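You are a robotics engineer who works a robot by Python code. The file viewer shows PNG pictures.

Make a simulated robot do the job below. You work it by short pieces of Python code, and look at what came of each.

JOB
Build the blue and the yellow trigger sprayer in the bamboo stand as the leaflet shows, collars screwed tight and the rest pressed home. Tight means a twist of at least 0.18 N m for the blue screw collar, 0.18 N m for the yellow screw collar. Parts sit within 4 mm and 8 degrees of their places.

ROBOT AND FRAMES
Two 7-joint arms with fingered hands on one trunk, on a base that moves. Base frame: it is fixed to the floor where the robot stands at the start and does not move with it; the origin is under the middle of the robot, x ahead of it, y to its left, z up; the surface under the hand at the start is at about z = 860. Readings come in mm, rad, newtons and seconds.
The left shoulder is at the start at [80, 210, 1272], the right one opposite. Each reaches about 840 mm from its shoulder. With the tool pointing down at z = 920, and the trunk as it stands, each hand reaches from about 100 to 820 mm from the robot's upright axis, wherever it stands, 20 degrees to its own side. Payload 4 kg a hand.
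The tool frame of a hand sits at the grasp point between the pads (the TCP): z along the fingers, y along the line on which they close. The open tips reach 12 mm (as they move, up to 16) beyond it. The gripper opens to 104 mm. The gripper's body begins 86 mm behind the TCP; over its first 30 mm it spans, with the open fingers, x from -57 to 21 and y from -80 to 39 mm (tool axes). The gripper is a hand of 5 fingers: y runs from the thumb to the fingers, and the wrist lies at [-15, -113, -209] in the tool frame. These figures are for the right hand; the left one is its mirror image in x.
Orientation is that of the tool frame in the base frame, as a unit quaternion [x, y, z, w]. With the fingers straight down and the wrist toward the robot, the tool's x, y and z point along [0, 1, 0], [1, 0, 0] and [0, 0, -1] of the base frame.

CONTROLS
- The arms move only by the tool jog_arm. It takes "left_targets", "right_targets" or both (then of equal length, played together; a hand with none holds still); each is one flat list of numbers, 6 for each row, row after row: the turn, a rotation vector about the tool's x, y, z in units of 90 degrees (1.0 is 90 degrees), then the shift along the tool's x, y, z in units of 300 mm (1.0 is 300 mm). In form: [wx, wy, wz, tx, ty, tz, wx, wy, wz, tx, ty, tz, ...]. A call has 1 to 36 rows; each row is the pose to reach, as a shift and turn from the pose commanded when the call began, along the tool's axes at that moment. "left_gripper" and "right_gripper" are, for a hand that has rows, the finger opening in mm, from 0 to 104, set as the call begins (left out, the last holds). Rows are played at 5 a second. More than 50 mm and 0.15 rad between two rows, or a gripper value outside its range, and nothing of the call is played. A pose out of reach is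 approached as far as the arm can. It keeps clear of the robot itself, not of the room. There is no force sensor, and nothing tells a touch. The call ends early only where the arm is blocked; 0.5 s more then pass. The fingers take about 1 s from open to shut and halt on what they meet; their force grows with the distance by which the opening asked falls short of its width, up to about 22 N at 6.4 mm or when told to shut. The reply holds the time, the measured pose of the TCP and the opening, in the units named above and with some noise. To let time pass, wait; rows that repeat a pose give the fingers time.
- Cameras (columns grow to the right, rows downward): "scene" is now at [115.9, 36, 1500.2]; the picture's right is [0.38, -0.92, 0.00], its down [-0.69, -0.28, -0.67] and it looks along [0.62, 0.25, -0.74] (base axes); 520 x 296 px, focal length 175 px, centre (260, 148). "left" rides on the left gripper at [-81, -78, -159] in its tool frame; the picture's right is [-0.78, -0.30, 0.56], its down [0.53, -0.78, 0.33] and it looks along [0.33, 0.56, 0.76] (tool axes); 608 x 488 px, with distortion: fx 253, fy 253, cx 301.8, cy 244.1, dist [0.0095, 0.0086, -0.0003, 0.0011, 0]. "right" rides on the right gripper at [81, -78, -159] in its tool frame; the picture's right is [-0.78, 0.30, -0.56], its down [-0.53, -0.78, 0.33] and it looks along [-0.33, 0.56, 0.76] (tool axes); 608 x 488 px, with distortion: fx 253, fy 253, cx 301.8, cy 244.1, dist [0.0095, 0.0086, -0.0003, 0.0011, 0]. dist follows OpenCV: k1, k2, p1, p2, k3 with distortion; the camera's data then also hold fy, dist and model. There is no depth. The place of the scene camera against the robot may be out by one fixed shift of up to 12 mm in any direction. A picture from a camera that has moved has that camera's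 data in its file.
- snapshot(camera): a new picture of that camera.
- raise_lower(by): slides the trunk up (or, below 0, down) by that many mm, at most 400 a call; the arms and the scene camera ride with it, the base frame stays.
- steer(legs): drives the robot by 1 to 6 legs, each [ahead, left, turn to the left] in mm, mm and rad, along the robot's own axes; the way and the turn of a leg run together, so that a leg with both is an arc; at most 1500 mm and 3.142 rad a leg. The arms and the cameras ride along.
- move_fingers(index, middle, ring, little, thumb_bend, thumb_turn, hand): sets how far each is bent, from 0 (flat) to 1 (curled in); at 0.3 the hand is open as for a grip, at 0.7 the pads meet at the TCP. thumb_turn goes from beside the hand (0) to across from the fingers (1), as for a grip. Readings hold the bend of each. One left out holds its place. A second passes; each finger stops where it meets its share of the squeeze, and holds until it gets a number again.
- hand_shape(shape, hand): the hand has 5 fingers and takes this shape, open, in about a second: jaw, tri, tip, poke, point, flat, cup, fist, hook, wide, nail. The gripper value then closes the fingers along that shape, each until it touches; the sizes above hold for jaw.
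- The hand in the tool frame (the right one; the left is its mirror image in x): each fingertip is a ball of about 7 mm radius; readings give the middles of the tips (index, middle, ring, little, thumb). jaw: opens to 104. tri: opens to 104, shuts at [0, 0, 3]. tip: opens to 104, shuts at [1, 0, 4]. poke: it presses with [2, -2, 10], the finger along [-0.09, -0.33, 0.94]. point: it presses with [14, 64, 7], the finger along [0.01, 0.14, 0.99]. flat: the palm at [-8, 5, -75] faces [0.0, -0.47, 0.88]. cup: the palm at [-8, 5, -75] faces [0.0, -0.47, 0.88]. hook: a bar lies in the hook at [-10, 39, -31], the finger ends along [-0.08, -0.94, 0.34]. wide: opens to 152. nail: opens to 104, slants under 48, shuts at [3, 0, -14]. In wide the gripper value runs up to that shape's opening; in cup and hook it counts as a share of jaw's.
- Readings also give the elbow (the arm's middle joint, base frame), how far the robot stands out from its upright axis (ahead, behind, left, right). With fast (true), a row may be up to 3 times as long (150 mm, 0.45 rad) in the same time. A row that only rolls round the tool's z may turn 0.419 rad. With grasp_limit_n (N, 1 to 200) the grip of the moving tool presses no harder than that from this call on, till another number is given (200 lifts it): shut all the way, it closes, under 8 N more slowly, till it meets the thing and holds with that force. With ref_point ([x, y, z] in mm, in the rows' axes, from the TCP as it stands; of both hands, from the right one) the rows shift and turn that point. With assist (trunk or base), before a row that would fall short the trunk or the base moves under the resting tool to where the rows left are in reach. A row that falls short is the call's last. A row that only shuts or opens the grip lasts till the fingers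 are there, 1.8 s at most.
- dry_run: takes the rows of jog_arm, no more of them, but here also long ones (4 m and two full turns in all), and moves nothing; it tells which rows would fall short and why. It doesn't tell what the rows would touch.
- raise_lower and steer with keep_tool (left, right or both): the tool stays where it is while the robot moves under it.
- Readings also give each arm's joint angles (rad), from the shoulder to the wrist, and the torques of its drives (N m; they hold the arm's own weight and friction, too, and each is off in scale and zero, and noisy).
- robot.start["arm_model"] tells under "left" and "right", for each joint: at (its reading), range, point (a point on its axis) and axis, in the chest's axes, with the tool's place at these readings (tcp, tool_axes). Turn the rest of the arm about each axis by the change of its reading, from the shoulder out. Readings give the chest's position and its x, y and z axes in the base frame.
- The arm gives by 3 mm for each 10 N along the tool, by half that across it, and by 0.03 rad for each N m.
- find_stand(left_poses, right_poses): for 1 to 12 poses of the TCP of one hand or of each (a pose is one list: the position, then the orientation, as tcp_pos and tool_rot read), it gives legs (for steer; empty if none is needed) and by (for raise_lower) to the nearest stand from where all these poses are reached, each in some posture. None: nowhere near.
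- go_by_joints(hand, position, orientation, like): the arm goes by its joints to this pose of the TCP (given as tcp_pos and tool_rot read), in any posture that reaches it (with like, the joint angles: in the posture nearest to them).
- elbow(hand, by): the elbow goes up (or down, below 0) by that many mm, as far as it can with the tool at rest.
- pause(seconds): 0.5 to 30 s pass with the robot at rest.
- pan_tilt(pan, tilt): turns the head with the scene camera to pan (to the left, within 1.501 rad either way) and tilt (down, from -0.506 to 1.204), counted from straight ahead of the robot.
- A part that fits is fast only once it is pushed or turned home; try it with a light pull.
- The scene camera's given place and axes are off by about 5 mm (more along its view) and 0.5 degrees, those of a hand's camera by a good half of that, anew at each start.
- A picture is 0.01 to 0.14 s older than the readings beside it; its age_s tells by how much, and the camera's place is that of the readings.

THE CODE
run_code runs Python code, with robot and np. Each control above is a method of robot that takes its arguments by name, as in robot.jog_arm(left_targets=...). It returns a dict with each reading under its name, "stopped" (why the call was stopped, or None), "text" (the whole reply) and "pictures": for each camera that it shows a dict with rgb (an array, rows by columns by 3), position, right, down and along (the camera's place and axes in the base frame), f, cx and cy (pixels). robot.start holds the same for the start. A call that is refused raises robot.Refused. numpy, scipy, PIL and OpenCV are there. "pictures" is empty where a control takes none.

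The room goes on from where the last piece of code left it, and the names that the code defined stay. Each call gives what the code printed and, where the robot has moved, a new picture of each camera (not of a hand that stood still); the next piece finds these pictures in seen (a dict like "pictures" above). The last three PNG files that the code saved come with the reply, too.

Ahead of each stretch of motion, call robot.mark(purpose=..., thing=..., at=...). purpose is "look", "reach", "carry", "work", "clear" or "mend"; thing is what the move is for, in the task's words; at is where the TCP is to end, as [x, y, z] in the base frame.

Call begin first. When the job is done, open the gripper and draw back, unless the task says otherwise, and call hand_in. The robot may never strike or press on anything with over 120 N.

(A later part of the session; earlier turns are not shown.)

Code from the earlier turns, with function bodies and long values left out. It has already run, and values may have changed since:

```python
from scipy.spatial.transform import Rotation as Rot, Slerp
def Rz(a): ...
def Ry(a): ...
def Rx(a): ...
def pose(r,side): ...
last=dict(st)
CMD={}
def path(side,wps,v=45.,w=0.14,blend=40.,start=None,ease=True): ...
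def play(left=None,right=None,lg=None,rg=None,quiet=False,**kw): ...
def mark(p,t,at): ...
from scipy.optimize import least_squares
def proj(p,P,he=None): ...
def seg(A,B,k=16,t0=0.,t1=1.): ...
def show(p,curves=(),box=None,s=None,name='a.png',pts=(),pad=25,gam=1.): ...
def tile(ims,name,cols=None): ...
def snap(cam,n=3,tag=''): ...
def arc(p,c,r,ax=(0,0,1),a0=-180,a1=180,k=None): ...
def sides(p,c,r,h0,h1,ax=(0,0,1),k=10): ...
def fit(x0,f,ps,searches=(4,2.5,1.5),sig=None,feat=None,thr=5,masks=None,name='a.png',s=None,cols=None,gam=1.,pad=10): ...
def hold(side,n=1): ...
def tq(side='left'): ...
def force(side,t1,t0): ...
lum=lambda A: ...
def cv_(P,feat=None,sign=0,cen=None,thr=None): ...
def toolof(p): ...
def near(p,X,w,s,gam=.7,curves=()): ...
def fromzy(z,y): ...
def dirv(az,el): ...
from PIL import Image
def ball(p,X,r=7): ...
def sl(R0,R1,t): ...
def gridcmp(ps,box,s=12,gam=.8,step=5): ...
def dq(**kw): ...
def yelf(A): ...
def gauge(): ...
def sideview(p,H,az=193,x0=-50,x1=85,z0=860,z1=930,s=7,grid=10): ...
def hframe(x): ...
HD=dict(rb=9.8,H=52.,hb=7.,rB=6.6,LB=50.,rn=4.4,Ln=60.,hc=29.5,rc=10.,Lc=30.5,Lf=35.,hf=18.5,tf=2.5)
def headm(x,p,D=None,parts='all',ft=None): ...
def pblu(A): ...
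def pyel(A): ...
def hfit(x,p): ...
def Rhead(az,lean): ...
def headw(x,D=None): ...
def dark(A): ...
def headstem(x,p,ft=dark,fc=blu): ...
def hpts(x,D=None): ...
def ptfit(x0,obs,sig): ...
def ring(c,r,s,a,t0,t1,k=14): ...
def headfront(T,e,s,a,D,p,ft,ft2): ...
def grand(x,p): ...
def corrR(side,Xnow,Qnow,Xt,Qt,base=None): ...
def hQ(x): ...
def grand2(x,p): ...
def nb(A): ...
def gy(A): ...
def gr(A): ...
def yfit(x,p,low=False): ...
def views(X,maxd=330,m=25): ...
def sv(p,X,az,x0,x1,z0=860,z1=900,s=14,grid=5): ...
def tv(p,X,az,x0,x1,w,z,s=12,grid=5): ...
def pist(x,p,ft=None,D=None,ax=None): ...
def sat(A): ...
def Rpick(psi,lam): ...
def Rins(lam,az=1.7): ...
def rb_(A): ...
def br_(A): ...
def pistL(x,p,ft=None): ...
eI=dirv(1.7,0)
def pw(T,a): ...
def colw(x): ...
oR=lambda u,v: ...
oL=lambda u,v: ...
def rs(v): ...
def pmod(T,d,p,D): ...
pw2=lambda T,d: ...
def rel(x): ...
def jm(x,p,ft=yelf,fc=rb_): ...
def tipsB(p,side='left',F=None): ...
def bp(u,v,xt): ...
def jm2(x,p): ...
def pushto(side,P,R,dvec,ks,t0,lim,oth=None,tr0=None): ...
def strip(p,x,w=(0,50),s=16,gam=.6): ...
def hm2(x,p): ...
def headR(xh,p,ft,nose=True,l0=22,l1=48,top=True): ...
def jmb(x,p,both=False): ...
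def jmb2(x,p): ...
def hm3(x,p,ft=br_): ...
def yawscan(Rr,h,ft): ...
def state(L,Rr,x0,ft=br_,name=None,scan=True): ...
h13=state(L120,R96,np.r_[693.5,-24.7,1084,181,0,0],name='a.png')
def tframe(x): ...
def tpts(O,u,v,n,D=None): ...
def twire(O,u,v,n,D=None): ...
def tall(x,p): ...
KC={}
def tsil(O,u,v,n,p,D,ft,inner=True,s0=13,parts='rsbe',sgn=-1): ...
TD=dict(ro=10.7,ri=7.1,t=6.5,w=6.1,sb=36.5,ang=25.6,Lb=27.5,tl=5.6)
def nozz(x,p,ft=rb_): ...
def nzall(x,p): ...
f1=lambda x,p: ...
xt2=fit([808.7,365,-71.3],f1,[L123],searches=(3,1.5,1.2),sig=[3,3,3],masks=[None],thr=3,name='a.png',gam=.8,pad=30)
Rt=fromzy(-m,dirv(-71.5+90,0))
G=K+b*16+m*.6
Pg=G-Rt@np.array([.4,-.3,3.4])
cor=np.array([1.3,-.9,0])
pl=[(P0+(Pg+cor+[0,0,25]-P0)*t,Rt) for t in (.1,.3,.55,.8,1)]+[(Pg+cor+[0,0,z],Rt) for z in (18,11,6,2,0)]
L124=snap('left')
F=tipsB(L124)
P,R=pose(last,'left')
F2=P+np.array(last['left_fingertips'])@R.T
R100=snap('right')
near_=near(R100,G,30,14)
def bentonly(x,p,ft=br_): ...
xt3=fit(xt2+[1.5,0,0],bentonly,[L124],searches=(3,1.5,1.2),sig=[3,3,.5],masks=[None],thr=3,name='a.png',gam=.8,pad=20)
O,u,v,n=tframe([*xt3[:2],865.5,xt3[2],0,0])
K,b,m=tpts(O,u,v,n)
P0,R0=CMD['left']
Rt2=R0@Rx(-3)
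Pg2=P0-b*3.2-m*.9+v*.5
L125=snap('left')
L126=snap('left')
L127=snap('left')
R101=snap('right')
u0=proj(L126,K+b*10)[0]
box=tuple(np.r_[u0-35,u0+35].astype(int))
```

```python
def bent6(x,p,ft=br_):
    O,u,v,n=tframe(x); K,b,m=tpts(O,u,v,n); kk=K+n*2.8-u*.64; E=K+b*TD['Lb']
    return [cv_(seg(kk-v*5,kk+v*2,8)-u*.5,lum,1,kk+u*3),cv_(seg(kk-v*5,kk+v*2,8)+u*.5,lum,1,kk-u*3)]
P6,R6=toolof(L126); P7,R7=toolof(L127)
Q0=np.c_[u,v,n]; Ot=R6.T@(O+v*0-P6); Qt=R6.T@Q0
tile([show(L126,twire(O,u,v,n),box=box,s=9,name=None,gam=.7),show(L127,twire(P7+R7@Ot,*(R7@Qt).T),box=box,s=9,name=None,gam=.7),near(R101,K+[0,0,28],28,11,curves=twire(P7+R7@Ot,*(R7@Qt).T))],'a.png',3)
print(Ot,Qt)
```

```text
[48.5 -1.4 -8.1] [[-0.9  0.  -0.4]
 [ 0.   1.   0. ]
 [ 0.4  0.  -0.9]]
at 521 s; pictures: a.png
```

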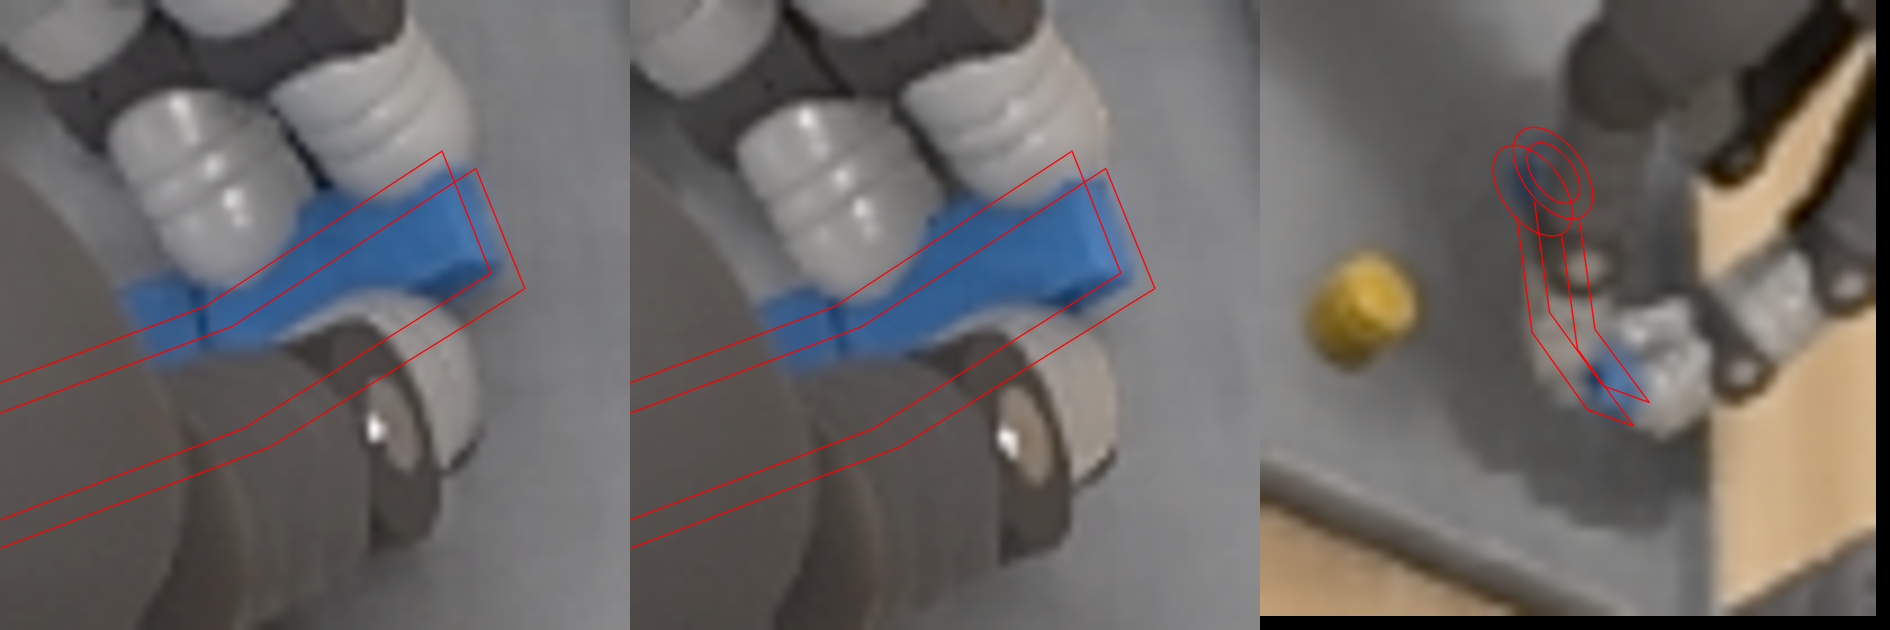

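```python
bx=(279,268,333,310)
tile(gridcmp([L125,L127],bx,s=16,gam=.7,step=5),'a.png',2)
print(bx, last['left_fingertips'])
```

```text
(279, 268, 333, 310) [[-9.3, 9.4, 3.7], [9.5, 9.8, 2.9], [25.0, -4.9, -63.8], [37.0, -6.6, -69.2], [-0.2, -11.2, 3.4]]
at 521 s; pictures: a.png
```

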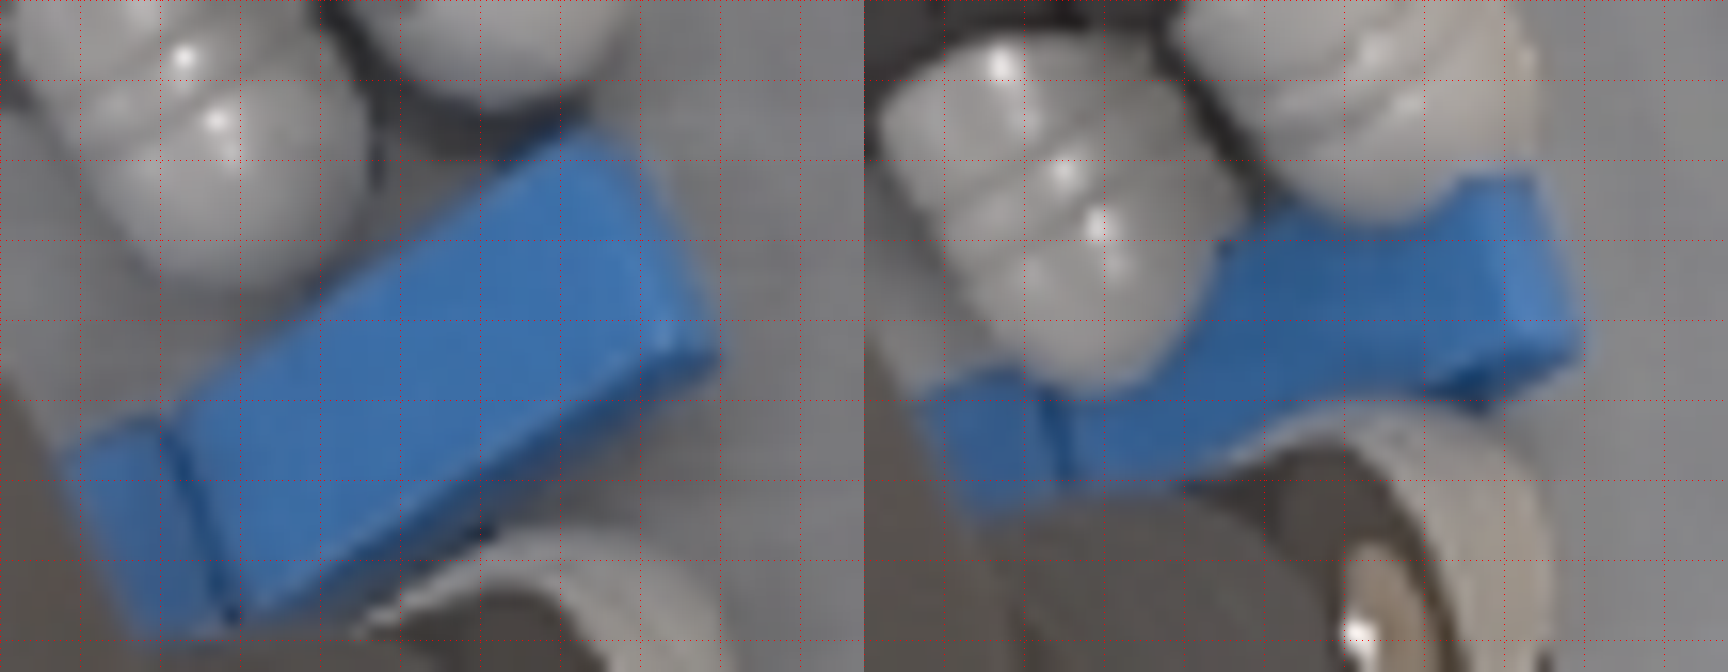

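```python
def tfeat(O,u,v,n):
    K,b,m=tpts(O,u,v,n); h=2.9; w=6.1; E=K+b*27.3; kk=K+n*h-u*.66
    return dict(B=E+m*h-v*w,C=E-m*h-v*w,bend=(kk-v*w,kk+v*w),far=(kk+v*w-u*8,kk+v*w),near=(E+m*h-v*w-b*10,E+m*h-v*w),endb=(E-m*h-v*w,E-m*h+v*w),endt=(E+m*h-v*w,E+m*h+v*w),farb=(kk+v*w,E+m*h+v*w))
def px(u_,v_): return np.array([bx[0]+(u_+.5)/16-.5,bx[1]+(v_+.5)/16-.5])
def tres(p,fr,obs):
    Ft=tfeat(*fr); r=[]
    for k,q in obs:
        if isinstance(Ft[k],tuple):
            A,B=proj(p,np.array(Ft[k])); t=(B-A)/np.linalg.norm(B-A); r.append((px(*q)-A)@[t[1],-t[0]])
        else: r+=list(px(*q)-proj(p,Ft[k])[0])
    return np.array(r)
ob5=[('B',(668,345)),('C',(718,360)),('bend',(168,432)),('bend',(232,615)),('far',(70,458)),('far',(150,422)),('near',(560,410)),('endb',(640,175)),('endt',(600,185)),('farb',(430,232))]
ob7=[('B',(654,340)),('C',(716,347)),('bend',(182,400)),('bend',(204,478)),('far',(66,392)),('far',(140,370)),('near',(575,385)),('endb',(674,190)),('endt',(618,205)),('farb',(390,215))]
def posed(x,O,Q,piv):
    Rr=Rot.from_rotvec(Q@np.radians(x[3:])).as_matrix(); Q2=Rr@Q; return (piv+Rr@(O-piv)+Q@x[:3],*Q2.T)
piv=K+b*15
so5=least_squares(lambda x:np.r_[tres(L125,posed(x,O,Q0,piv),ob5)/.4,x/[3,3,.2,.5,.5,1]],np.zeros(6)); print(so5.x,np.round(so5.fun[:12]*.4,1))
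bias=tres(L125,posed(so5.x,O,Q0,piv),ob5)
O7=P7+R7@Ot; Q7=R7@Qt; piv7=O7+R7@R6.T@(piv-O)
so7=least_squares(lambda x:np.r_[(tres(L127,posed(x,O7,Q7,piv7),ob7)-bias)/.4,x/[3,3,1.5,10,10,10]],np.zeros(6)); print(so7.x,np.round(so7.fun[:12]*.4,1),np.sqrt(np.diag(np.linalg.inv(so7.jac.T@so7.jac))))
fr7=posed(so7.x,O7,Q7,piv7); K7,b7,m7=tpts(*fr7); print(((tipsB(L127)-K7)@np.c_[b7,fr7[2],m7])[[0,1,4]])
tile([show(L127,twire(*fr7),box=box,s=9,name=None,gam=.7),near(R101,K+[0,0,28],28,11,curves=twire(*fr7))],'a.png',3)
```

```text
[ 0.5  0.5 -0.  -0.1 -0.1  1.7] [ 0.2  0.2 -0.5 -0.6  0.1  0.  -0.3 -0.1  0.1  0.  -0.2 -0.2]
[-0.6  1.5  1.   4.2 -3.9 -3.2] [-0.3  0.   0.  -0.   0.1  0.1  0.1 -0.3 -0.3 -0.4 -0.1  0.5] [0.1 0.7 1.4 2.3 1.4 1.2]
[[ 23.1   9.1  -0.6]
 [  4.4   8.4   1.5]
 [ 15.2 -12.    0.2]]
at 521 s; pictures: a.png
```

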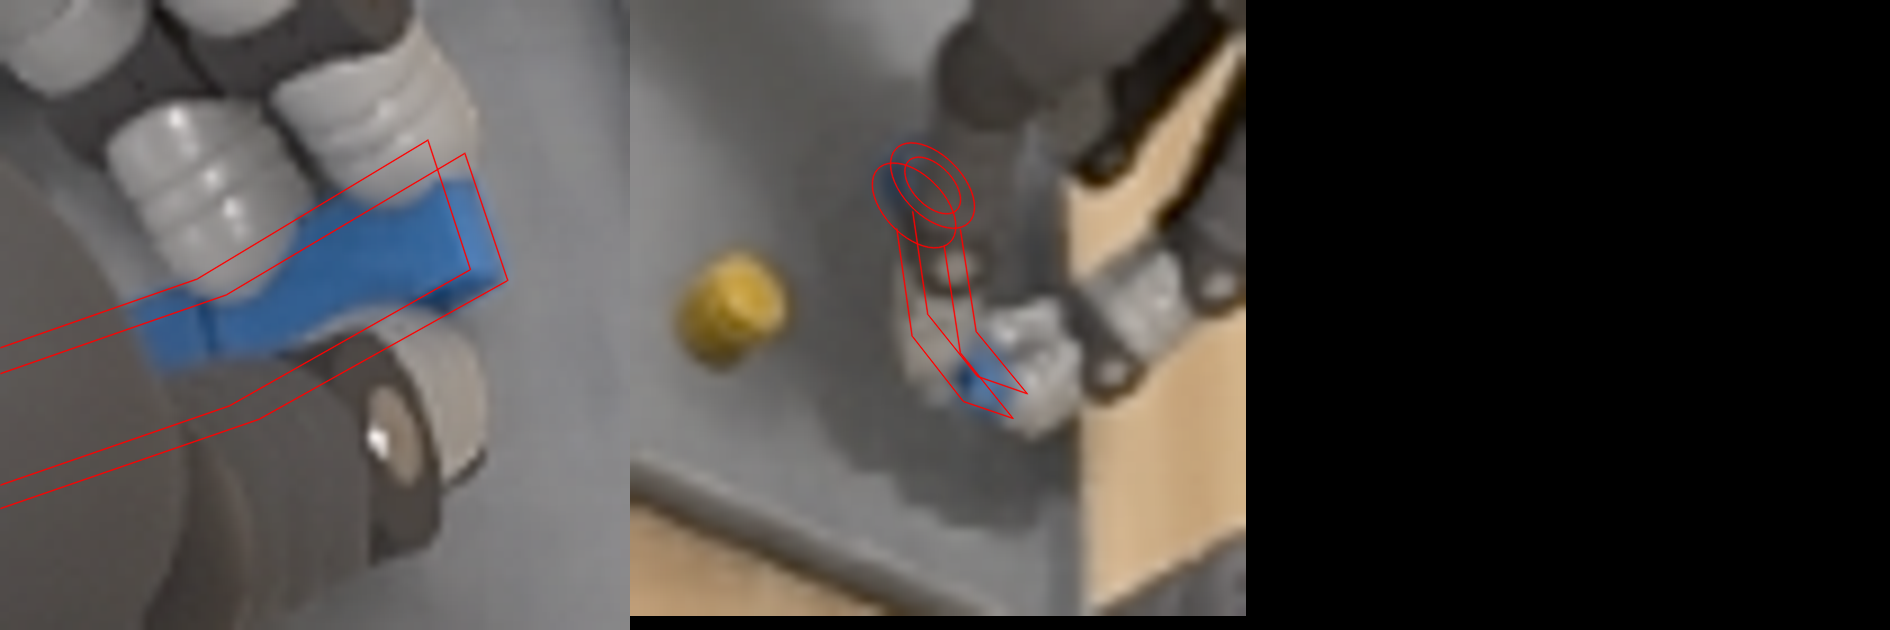

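```python
OFF=np.array([.5,-.3,2.2])
def headonly(Rr,x0,ft,name=None,nose=True):
    x0=np.array(x0,float); x0[3]=yawscan(Rr,np.r_[x0[:4],.5,.5,OFF],ft)
    h=fit([x0[0],x0[1],x0[3]],lambda x,p:headR(np.r_[x[0]+OFF[0],x[1]+OFF[1],x0[2]+OFF[2],x[2],.5,.5],p,ft,nose=nose,l1=48 if nose else 42),[Rr],searches=(4,2,1.5),sig=[3,3,8],name=name,masks=[None],thr=4)
    return np.r_[h[:2],x0[2],h[2],.5,.5]
hc=headonly(R101,h13[:6],br_,'a.png')
Ott=R7.T@(fr7[0]-P7); Qtt=R7.T@np.c_[fr7[1],fr7[2],fr7[3]]
def trigpose(h,dist,Ott,Qtt):
    T,e,s,a=hframe(h); Qd=np.c_[-a,np.cross(e,-a),e]; R=Qd@Qtt.T; return T-a*HD['hb']+e*dist-R@Ott,R
hn=hc.copy(); hn[3]=181.7; hn[4:]=0
Pt,Rf=trigpose(hn,61+16,Ott,Qtt); print(Pt,np.degrees(Rot.from_matrix(Rf@Rins(25.6).T).as_rotvec()))
pl=path('left',[((790,285,965),sl(Rt2,Rf,.1),30),((630,130,1020),sl(Rt2,Rf,.7)),((575,10,Pt[2]),Rf),(Pt-eI*22,Rf,28),(Pt,Rf,14)],v=40,w=.12)
Pr1,Rr1=corrR('right',hc[:3],np.eye(3),hc[:3],Rz(181.7-hc[3]))
pr=hold('right',8)+path('right',[(Pr1,Rr1)],w=.02)
n_=max(len(pl),len(pr)); pr+=[pr[-1]]*(n_-len(pr))
t=dq(left=pl,right=pr); print(n_,t); assert t=='every row is in reach'
r=play(left=pl,right=pr); print(last['left_fingertips'])
L128=snap('left'); R102=snap('right')
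P,R=toolof(L128); fr=(P+R@Ott,*(R@Qtt).T)
tile([near(L128,P+[25,0,15],60,6,curves=twire(*fr)+headw(hn)),near(R102,fr[0]+[15,0,-10],60,6,curves=twire(fr[0]+OFF,*fr[1:])+headw(np.r_[hn[:3]+OFF,hn[3:]]))],'a.png')
```

```text
fit [695.9 -24.5 185.7] sd [0.2 0.2 0.4] med 0.12 n 41
[ 606.   -26.3 1030.2] [-2.7 -4.1  1.3]
24 every row is in reach
left at [ 603.9  -27.3 1030.3] err [-2.1 -1.   0.1] [-0.  -0.1 -0.1] open 6.4
right at [ 693.3  -25.  1079. ] err [-0.3  0.7  0.5] [-0.2  0.1  0. ] open 10.4
[[-8.3, 8.9, 4.7], [9.5, 9.8, 2.9], [24.8, -3.9, -64.0], [36.1, -6.2, -70.0], [1.2, -10.9, 3.1]]
at 527 s; pictures: scene, right, left, a.png
```

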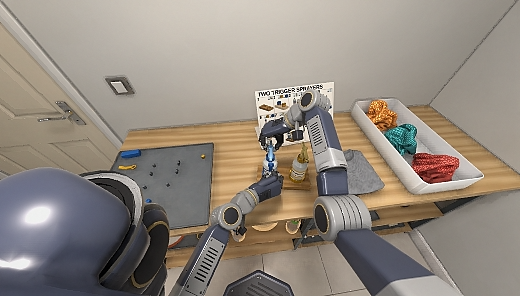

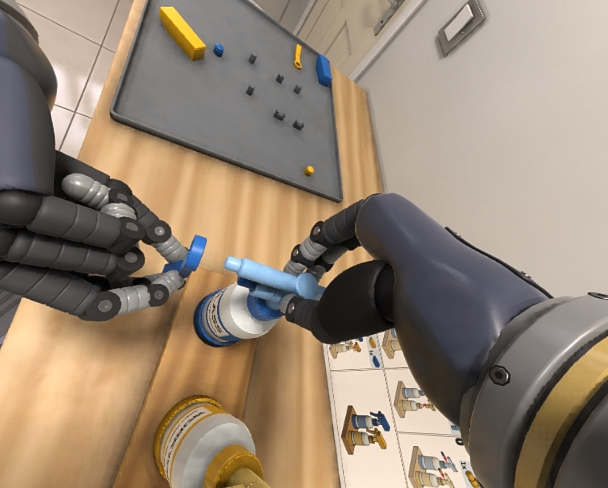

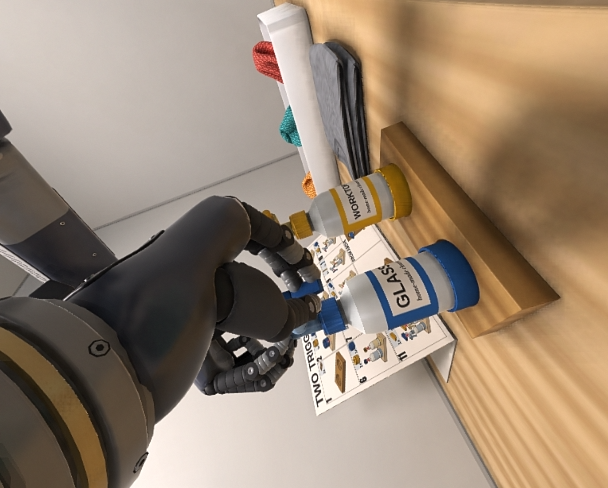

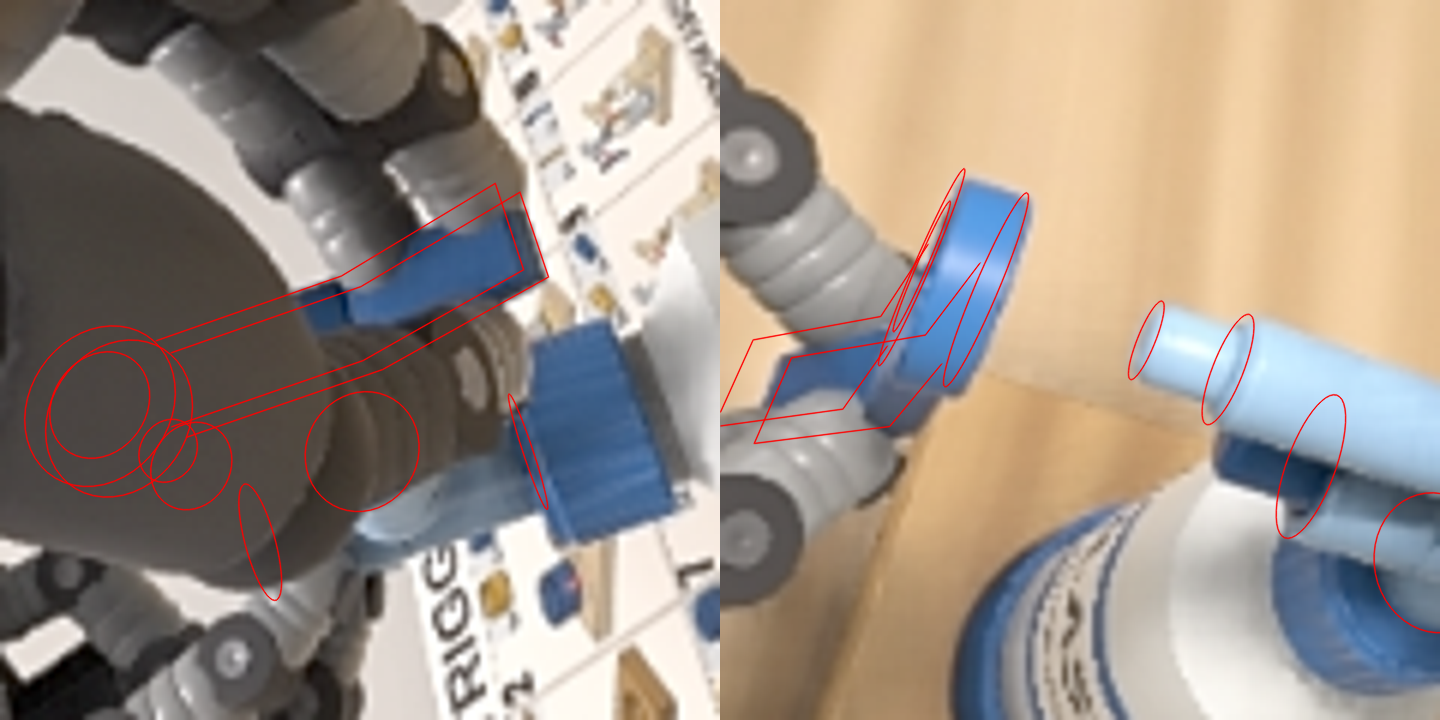

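```python
def ringsil(O,u,v,n,p,ft,sgn=-1,amax=80):
    c=p['position']; t=TD['t']; ro=TD['ro']; mid=O+n*t/2; o=[cv_(q,ft,sgn,mid) for q in sides(p,O,ro,1,t-1,n,k=6)]
    for C,sg_ in ((O,-1),(O+n*t,1)):
        vis=(c-C)@n*sg_>0; a0=180 if KC.setdefault((p['id'],'f',sg_),vis) else 0
        o.append(cv_(arc(p,C,ro-.2,n,a0=a0-amax,a1=a0+amax,k=16),ft,sgn,mid-n*sg_*30))
    return o
def leverL(O,u,v,n,p,ft):
    K,b,m=tpts(O,u,v,n); h=2.9; w=6.1; E=K+b*27.3; kk=K+n*h-u*.66; mid=K+b*14
    return [cv_(seg(kk+v*w-u*8,kk+v*w-u*2,6),ft,-1,mid-b*20),cv_(seg(E-m*h-v*(w-1),E-m*h+v*2,8),ft,-1,mid),cv_(seg(E-m*h-v*w-b*1.5,E-m*h-v*w-b*6,5),ft,-1,mid),
            cv_(seg(kk-v*1,kk+v*4,6)+u*.3,lum,1,kk-u*3),cv_(seg(K+b*12+m*h+v*w,K+b*15+m*h+v*w,4),ft,-1,mid)]
def trigj(x,p,fr0,ft,ftl=None,nose=True):
    h=np.r_[x[6:10],.5,.5]; off=OFF+x[10:13]
    Q=np.c_[fr0[1],fr0[2],fr0[3]]; fr=posed(x[:6],fr0[0],Q,fr0[0])
    if p['cam']=='right':
        return ringsil(fr[0]+off,*fr[1:],p,ft)+headR(np.r_[h[:3]+off,h[3:]],p,ft,nose=nose)
    T,e,s,a=hframe(h); Ct=T-a*51.5
    return leverL(*fr,p,ftl or ft)+[cv_(q,ft,-1,Ct-a*10) for q in sides(p,Ct,17.5,-18,-5,a,k=10)]+[cv_(arc(p,Ct-a*21.3,17.3,a,a0=-70,a1=70),ft,-1,Ct-a*10)]
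def trel(x,fr0):
    h=np.r_[x[6:10],.5,.5]; Q=np.c_[fr0[1],fr0[2],fr0[3]]; fr=posed(x[:6],fr0[0],Q,fr0[0]); T,e,s,a=hframe(h); B=T-a*HD['hb']
    Qd=np.c_[-a,np.cross(e,-a),e]; Qn=np.c_[fr[1],fr[2],fr[3]]; H=np.c_[-e,-s,a]
    print('ring back rel head axis (in,left,up)',np.round((fr[0]-B)@H,1),'rot about (in,left,up)',np.round(np.degrees(Rot.from_matrix(Qn@Qd.T).as_rotvec())@H,1))
    return fr,h,Qn,Qd,B,e
KC.clear()
sgt=[3,3,3,5,5,5,3,3,1,6,.7,.7,.7]
y1=fit(np.r_[np.zeros(6),hn[:4],0,0,0],lambda x,p:trigj(x,p,fr,br_),[L128,R102],searches=(3,2,1.5),sig=sgt,masks=[None]*2,thr=3,name='a.png',gam=.8,s=8,cols=1)
trel(y1,fr);
```

```text
fit [  -0.8    1.2   -0.9   -1.9    1.7   -1.5  695.7  -23.9 1084.4  182.5    0.1    0.4    0. ] sd [0.3 0.5 0.7 1.  0.9 0.7 0.8 0.3 0.2 0.4 0.7 0.5 0.7] med 0.13 n 115
ring back rel head axis (in,left,up) [-77.3  -1.4   1.7] rot about (in,left,up) [ 1.9 -1.4  1.1]
at 527 s; pictures: a.png
```

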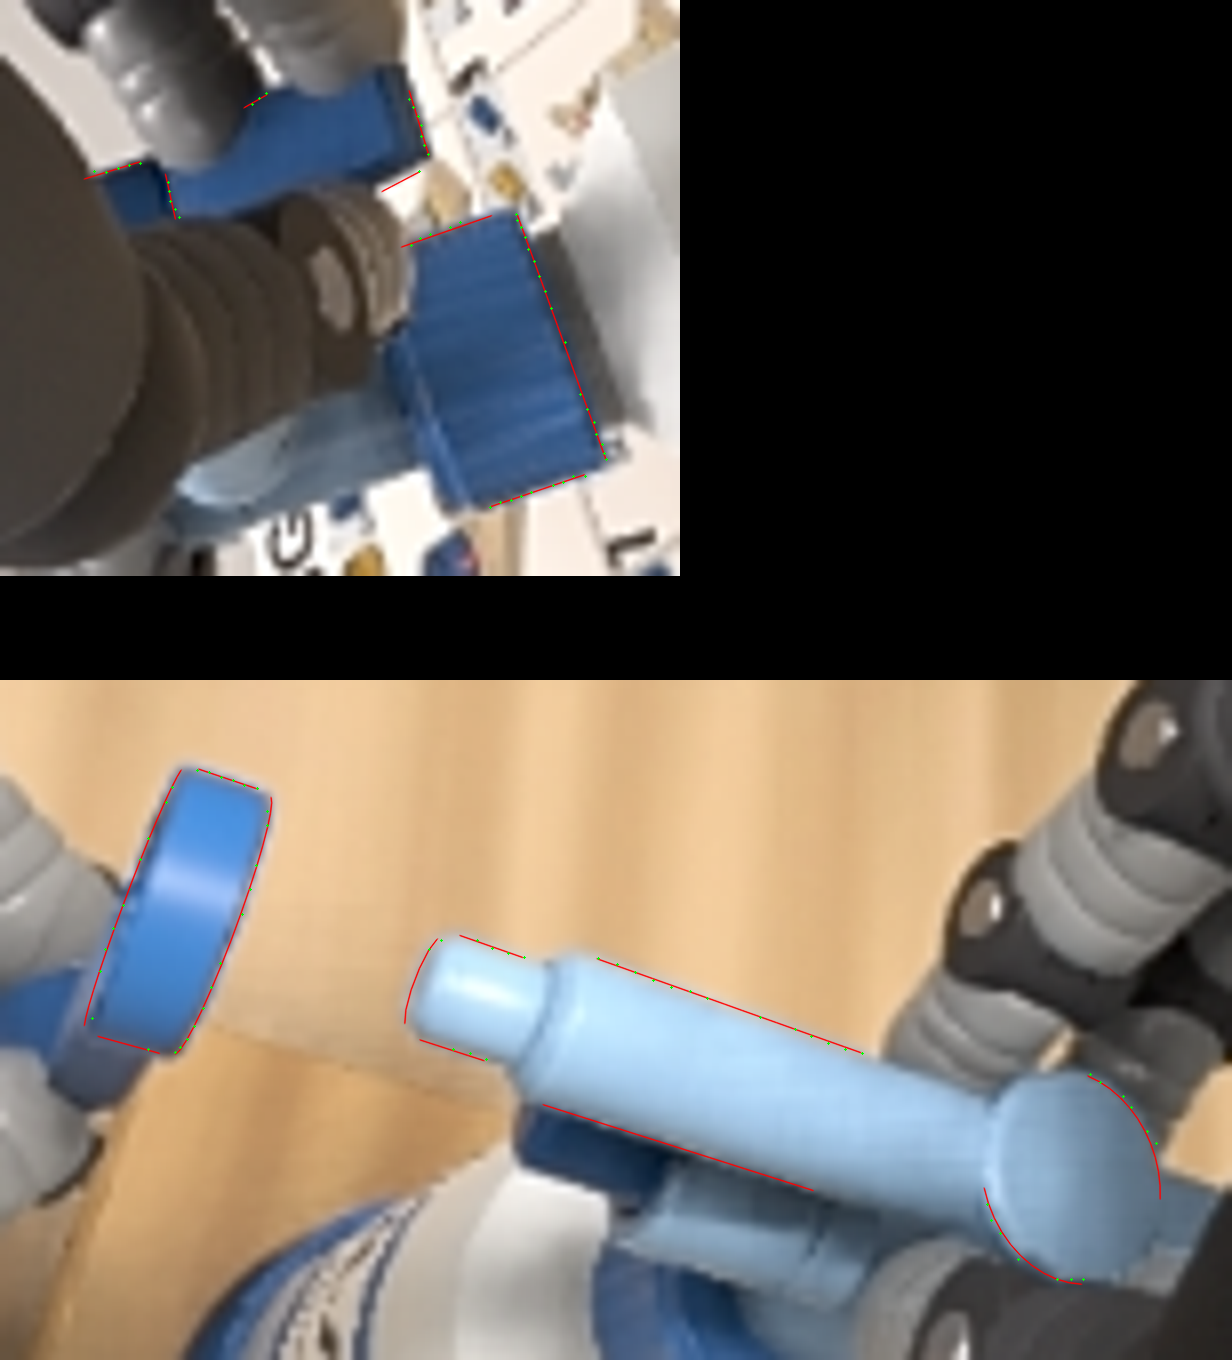

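```python
fr1,h,Qn,Qd,B,e=trel(y1,fr)
P1,R1=corrR('left',fr1[0],Qn,B+e*66+[0,0,.3],Qd); P2=P1-e*11.5
mark('work','blue trigger',P1-e*24)
r=play(left=path('left',[(P1,R1,7),(P2,R1,5)],blend=3,ease=False)); print(last['left_fingertips'])
L129=snap('left'); R103=snap('right')
fr2=(B+e*54.5,*Qd.T); KC.clear()
y2=fit(np.r_[np.zeros(6),y1[6:]],lambda x,p:trigj(x,p,fr2,br_,nose=False),[L129,R103],searches=(3,2,1.5),sig=sgt,masks=[None]*2,thr=3,name='a.png',gam=.8,s=8,cols=1)
trel(y2,fr2);
```

```text
ring back rel head axis (in,left,up) [-77.3  -1.4   1.7] rot about (in,left,up) [ 1.9 -1.4  1.1]
left at [ 627.2  -25.1 1028.2] err [-0.5  0.2 -1. ] [ 0.3 -0.1  0.1] open 6.4
[[-8.3, 8.9, 4.7], [9.5, 9.8, 2.9], [24.8, -3.9, -64.0], [36.1, -6.2, -70.0], [1.2, -10.9, 3.1]]
fit [   0.2    0.1   -0.4    0.3    0.4   -0.6  695.4  -24.4 1085.   182.9    0.1    1.1    0. ] sd [0.4 0.5 0.7 1.2 1.2 0.9 1.  0.3 0.2 0.5 0.7 0.5 0.7] med 0.15 n 110
ring back rel head axis (in,left,up) [-53.8   0.8  -0.7] rot about (in,left,up) [ 0.6 -0.4 -0.8]
at 529 s; pictures: scene, left, a.png
```

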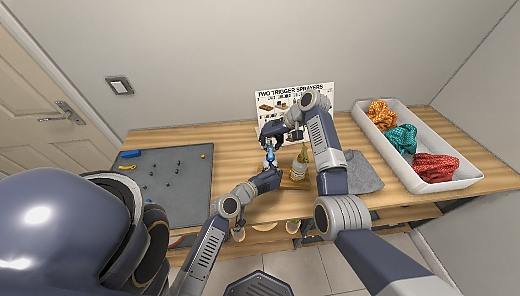

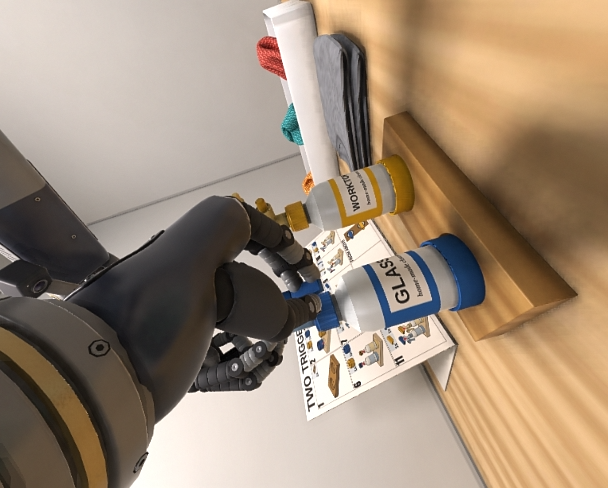

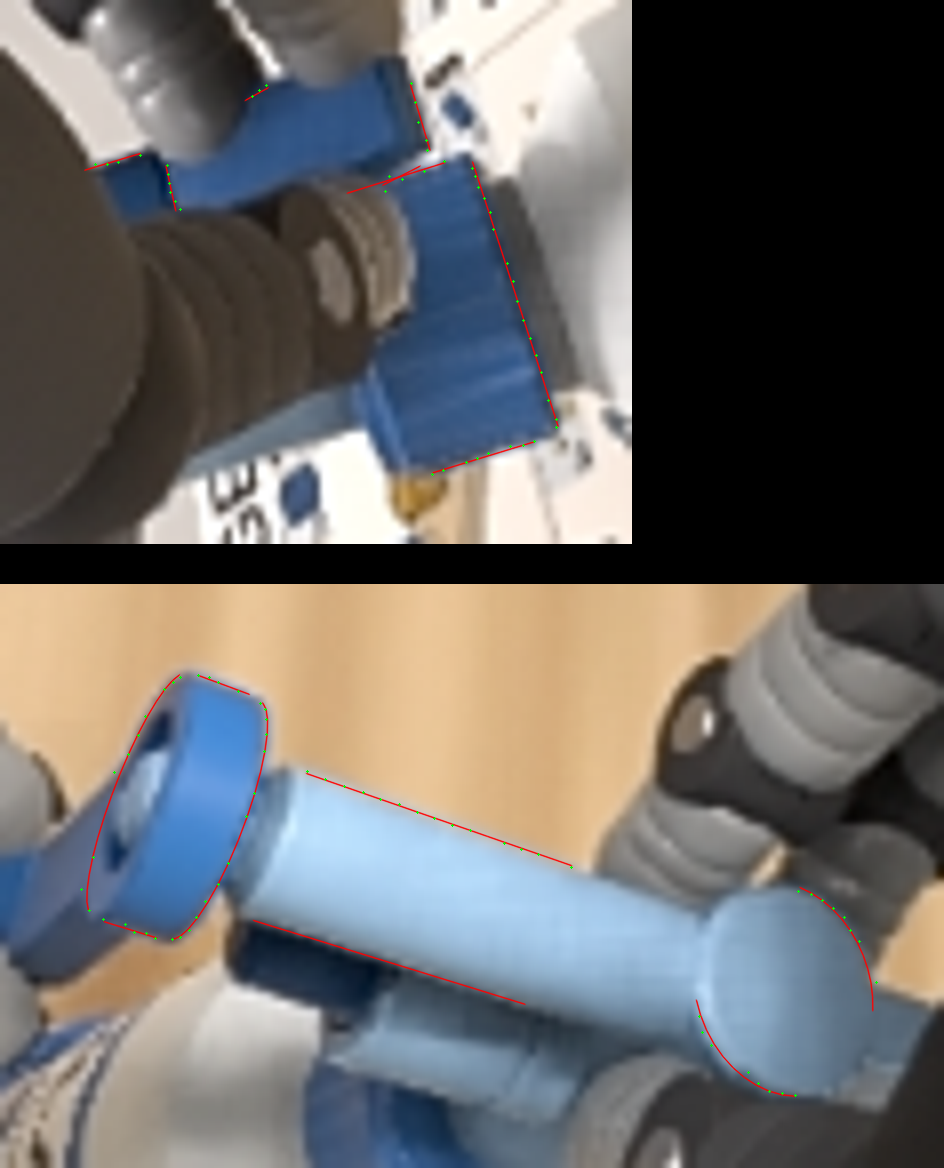

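```python
fr1,h,Qn,Qd,B,e=trel(y2,fr2); ein=-e; lf=np.cross([0,0,1],ein)
P0,R0=CMD['left']; Pa=P0-lf*.6+[0,0,.7]; t0=tq('left'); tr0=tq('right')
r=play(left=[(Pa+ein*k,R0) for k in (.5,2,4,6,8,10,11.8)])
print(last['left_fingertips'],force('left',tq('left'),t0),force('right',tq('right'),tr0))
L130=snap('left'); R104=snap('right')
fr3=(B+e*42.5,*Qd.T); KC.clear()
y3=fit(np.r_[np.zeros(6),y2[6:]],lambda x,p:trigj(x,p,fr3,br_,nose=True),[L130,R104],searches=(3,2,1.5),sig=sgt,masks=[None]*2,thr=3,name='a.png',gam=.8,s=8,cols=1)
trel(y3,fr3);
```

```text
ring back rel head axis (in,left,up) [-53.8   0.8  -0.7] rot about (in,left,up) [ 0.6 -0.4 -0.8]
left at [ 639.5  -26.6 1030. ] err [-0.  -1.3  0. ] [ 0.3 -0.1 -0. ] open 5.6
[[-9.3, 10.5, 5.2], [9.5, 9.8, 2.9], [24.8, -3.9, -64.0], [36.1, -6.2, -70.0], [-0.3, -10.8, 2.5]] [ 6.4 -1.7 -1.4] [0.2 0.2 0.1]
fit [  -0.8    0.6    0.3   -1.     3.     0.1  695.9  -25.  1085.1  182.5    0.2    1.4   -0. ] sd [0.9 0.7 1.1 2.7 5.7 2.1 0.8 0.3 0.2 0.5 0.7 0.6 0.7] med 0.11 n 79
ring back rel head axis (in,left,up) [-43.3  -0.3   0.7] rot about (in,left,up) [-0.1 -3.   1.4]
at 530 s; pictures: scene, left, a.png
```

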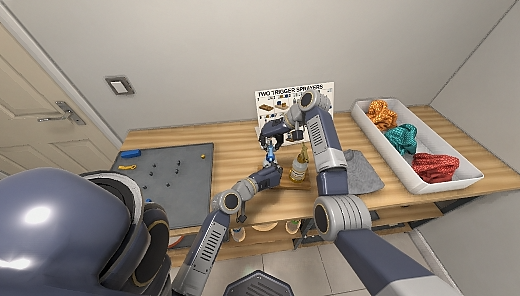

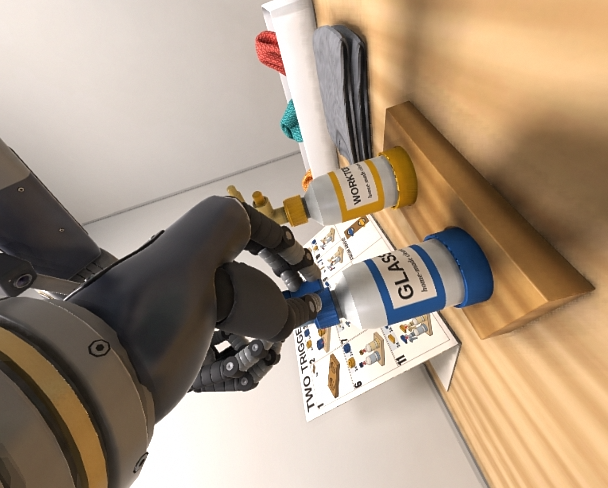

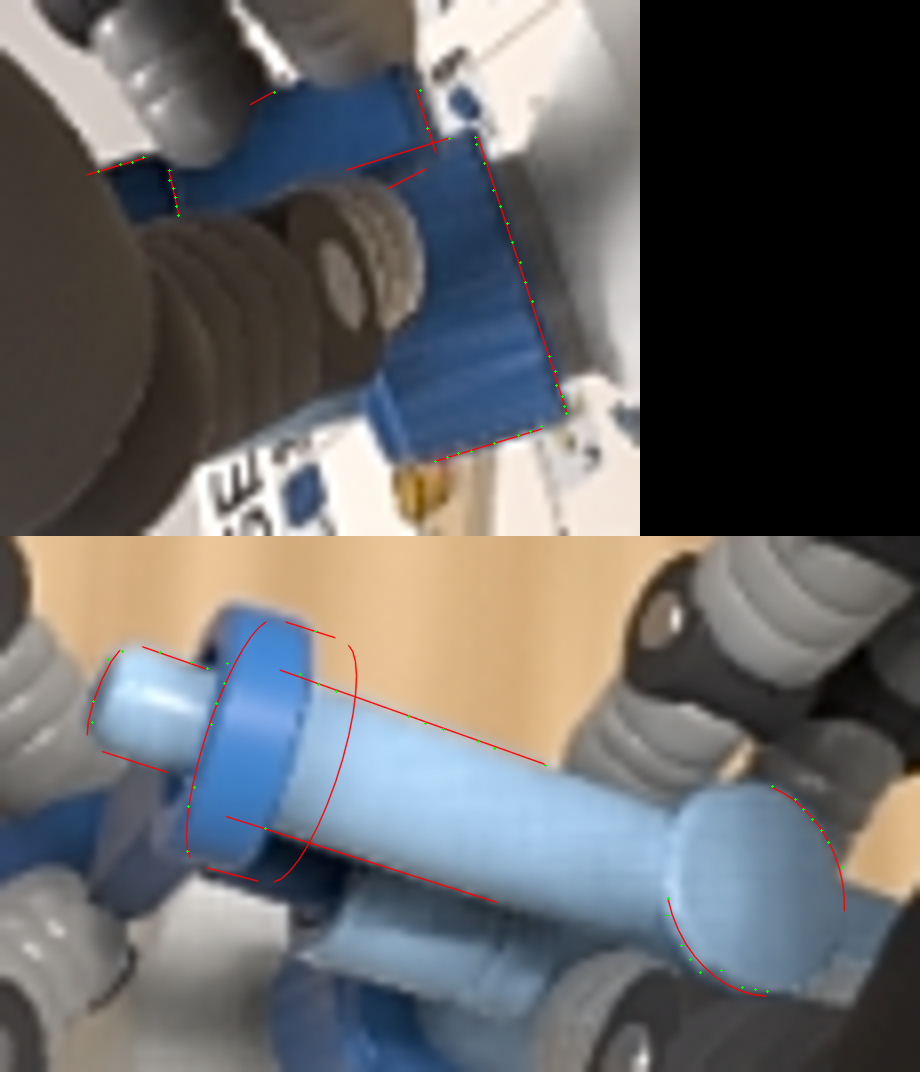

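```python
def trigj(x,p,fr0,ft,ftl=None,nose=True,ftr=None,l1=38):
    h=np.r_[x[6:10],.5,.5]; off=OFF+x[10:13]
    Q=np.c_[fr0[1],fr0[2],fr0[3]]; fr=posed(x[:6],fr0[0],Q,fr0[0])
    if p['cam']=='right':
        o=headR(np.r_[h[:3]+off,h[3:]],p,ft,nose=nose,l1=l1)
        return (ringsil(fr[0]+off,*fr[1:],p,ftr,1) if ftr else ringsil(fr[0]+off,*fr[1:],p,ft))+o
    T,e,s,a=hframe(h); Ct=T-a*51.5
    return leverL(*fr,p,ftl or ft)+[cv_(q,ft,-1,Ct-a*10) for q in sides(p,Ct,17.5,-18,-5,a,k=10)[:]]+[cv_(arc(p,Ct-a*21.3,17.3,a,a0=-70,a1=70),ft,-1,Ct-a*10)]
def red_(A): return np.asarray(A,float)[...,0]
KC.clear()
y3=fit(np.r_[0,0,4.3,0,4,0,y3[6:]],lambda x,p:trigj(x,p,fr3,br_,ftr=red_),[L130,R104],searches=(3,2,1.5),sig=sgt,masks=[None]*2,thr=3,name='a.png',gam=.8,s=8,cols=1)
trel(y3,fr3);
hh=np.r_[y3[6:9]+OFF+y3[10:13],y3[9],.5,.5]
Image.fromarray(strip(R104,hh,(25,70),gam=.5)).save('b.png')
```

```text
fit [  -0.2    0.1    4.     0.4    2.    -2.   696.1  -25.  1085.1  182.6    0.2    1.7   -0.3] sd [0.4 0.5 0.7 1.4 1.6 1.2 0.8 0.3 0.2 0.5 0.7 0.8 1.1] med 0.15 n 101
ring back rel head axis (in,left,up) [-47.1   0.3   0.1] rot about (in,left,up) [ 2. -2. -0.]
at 530 s; pictures: a.png, b.png
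```

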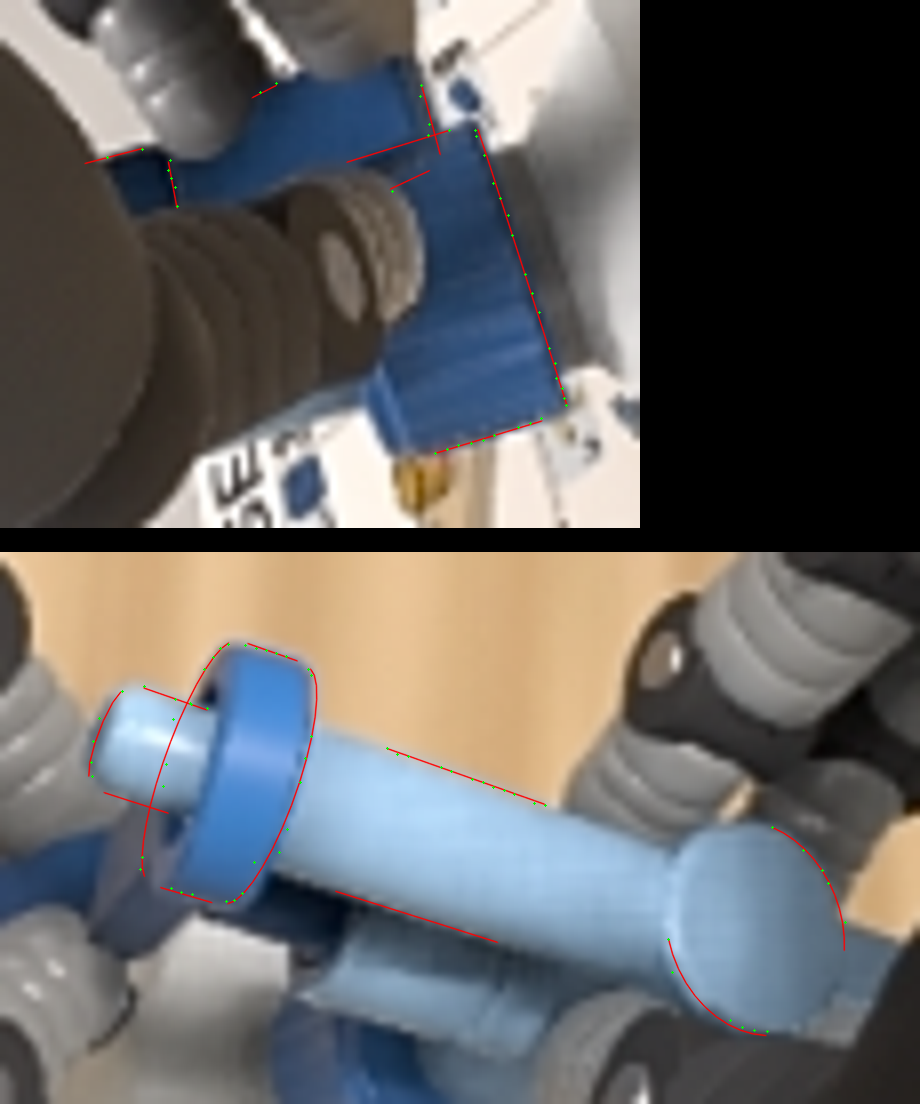

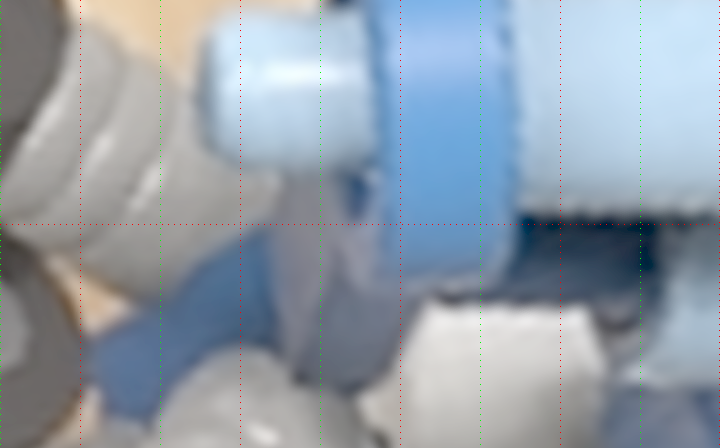

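```python
h=np.r_[y3[6:10],0,0]; T,e,s,a=hframe(h); B=T-a*HD['hb']; ein=-e; lf=-s
P0,R0=CMD['left']
r=play(left=[(P0-ein*1,R0),(P0-ein*2,R0)]+[(P0-ein*k,R0) for k in (6,13,20)],lg=21,quiet=True)
R105=snap('right')
Rs=Rins(2,h[3]-180); Bt=np.array([0,.9,3.5]); Pq=B+e*72-Rs@Bt
pl=path('left',[(Pq,Rs)],v=16,w=.11)
t=dq(left=pl+[(Pq+ein*25,Rs)]); print(t); assert t=='every row is in reach'
r=play(left=pl,lg=7); print(last['left_fingertips'])
L131=snap('left'); R106=snap('right')
def ringj(x,p,ft,ftr,sgn=1,nose=True):
    "head x,y,z,yaw | ring dist, pitch, yaw, roll | right offset y"
    h=np.r_[x[:4],.5,.5]; off=OFF+[0,x[8],0]; T,e,s,a=hframe(h); Ct=T-a*51.5
    if p['cam']=='right':
        fr=trigon(x); return ringsil(fr[0]+off,*fr[1:],p,ftr,sgn)+headR(np.r_[h[:3]+off,h[3:]],p,ft,nose=nose,l1=38)
    return [cv_(q,ft,-1,Ct-a*10) for q in sides(p,Ct,17.5,-18,-5,a,k=10)]+[cv_(arc(p,Ct-a*21.3,17.3,a,a0=-70,a1=70),ft,-1,Ct-a*10)]
def trigon(x):
    T,e,s,a=hframe(np.r_[x[:4],.5,.5]); Qd=np.c_[-a,np.cross(e,-a),e]; Q=Qd@Rz(x[7])@Ry(x[5])@Rx(x[6])
    return (T-a*HD['hb']+e*(x[4]+3.25)-Q[:,2]*3.25,*Q.T)
KC.clear(); sgr=[3,3,1,6,3,4,4,.1,1]
z1=fit(np.r_[y3[6:10],46.5,0,0,0,1],lambda x,p:ringj(x,p,br_,red_),[L131,R106],searches=(3,2,1.5),sig=sgr,masks=[None]*2,thr=3,name='a.png',gam=.8,s=8,cols=1)
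T,e,s,a=hframe(np.r_[z1[:4],0,0]); B=T-a*HD['hb']; print(((tipsB(L131)-B)@np.c_[-e,-s,a])[[0,1,4]])
fr_=trigon(z1); tile([show(L131,twire(*fr_),name=None,s=7,pad=15,gam=.7),show(R106,twire(fr_[0]+OFF+[0,z1[8],0],*fr_[1:]),name=None,s=7,pad=25,gam=.7)],'b.png')
```

```text
every row is in reach
left at [ 620.2  -27.5 1076.7] err [-0.4  0.  -2.5] [ 0.1  0.1 -0.1] open 5.9
[[-7.8, 11.4, 3.1], [8.0, 9.6, 4.2], [24.6, -7.1, -55.1], [35.1, -8.3, -61.7], [-0.3, -11.2, 3.2]]
fit [ 696.5  -24.5 1083.3  182.3   46.6    4.5   -7.4   -0.     2. ] sd [0.4 0.3 0.2 0.4 0.4 1.1 1.7 0.1 0.4] med 0.17 n 95
[[-74.1 -11.6  -8.3]
 [-72.4  -9.8   7.4]
 [-73.8  11.   -0.8]]
at 535 s; pictures: scene, left, a.png, b.png
```

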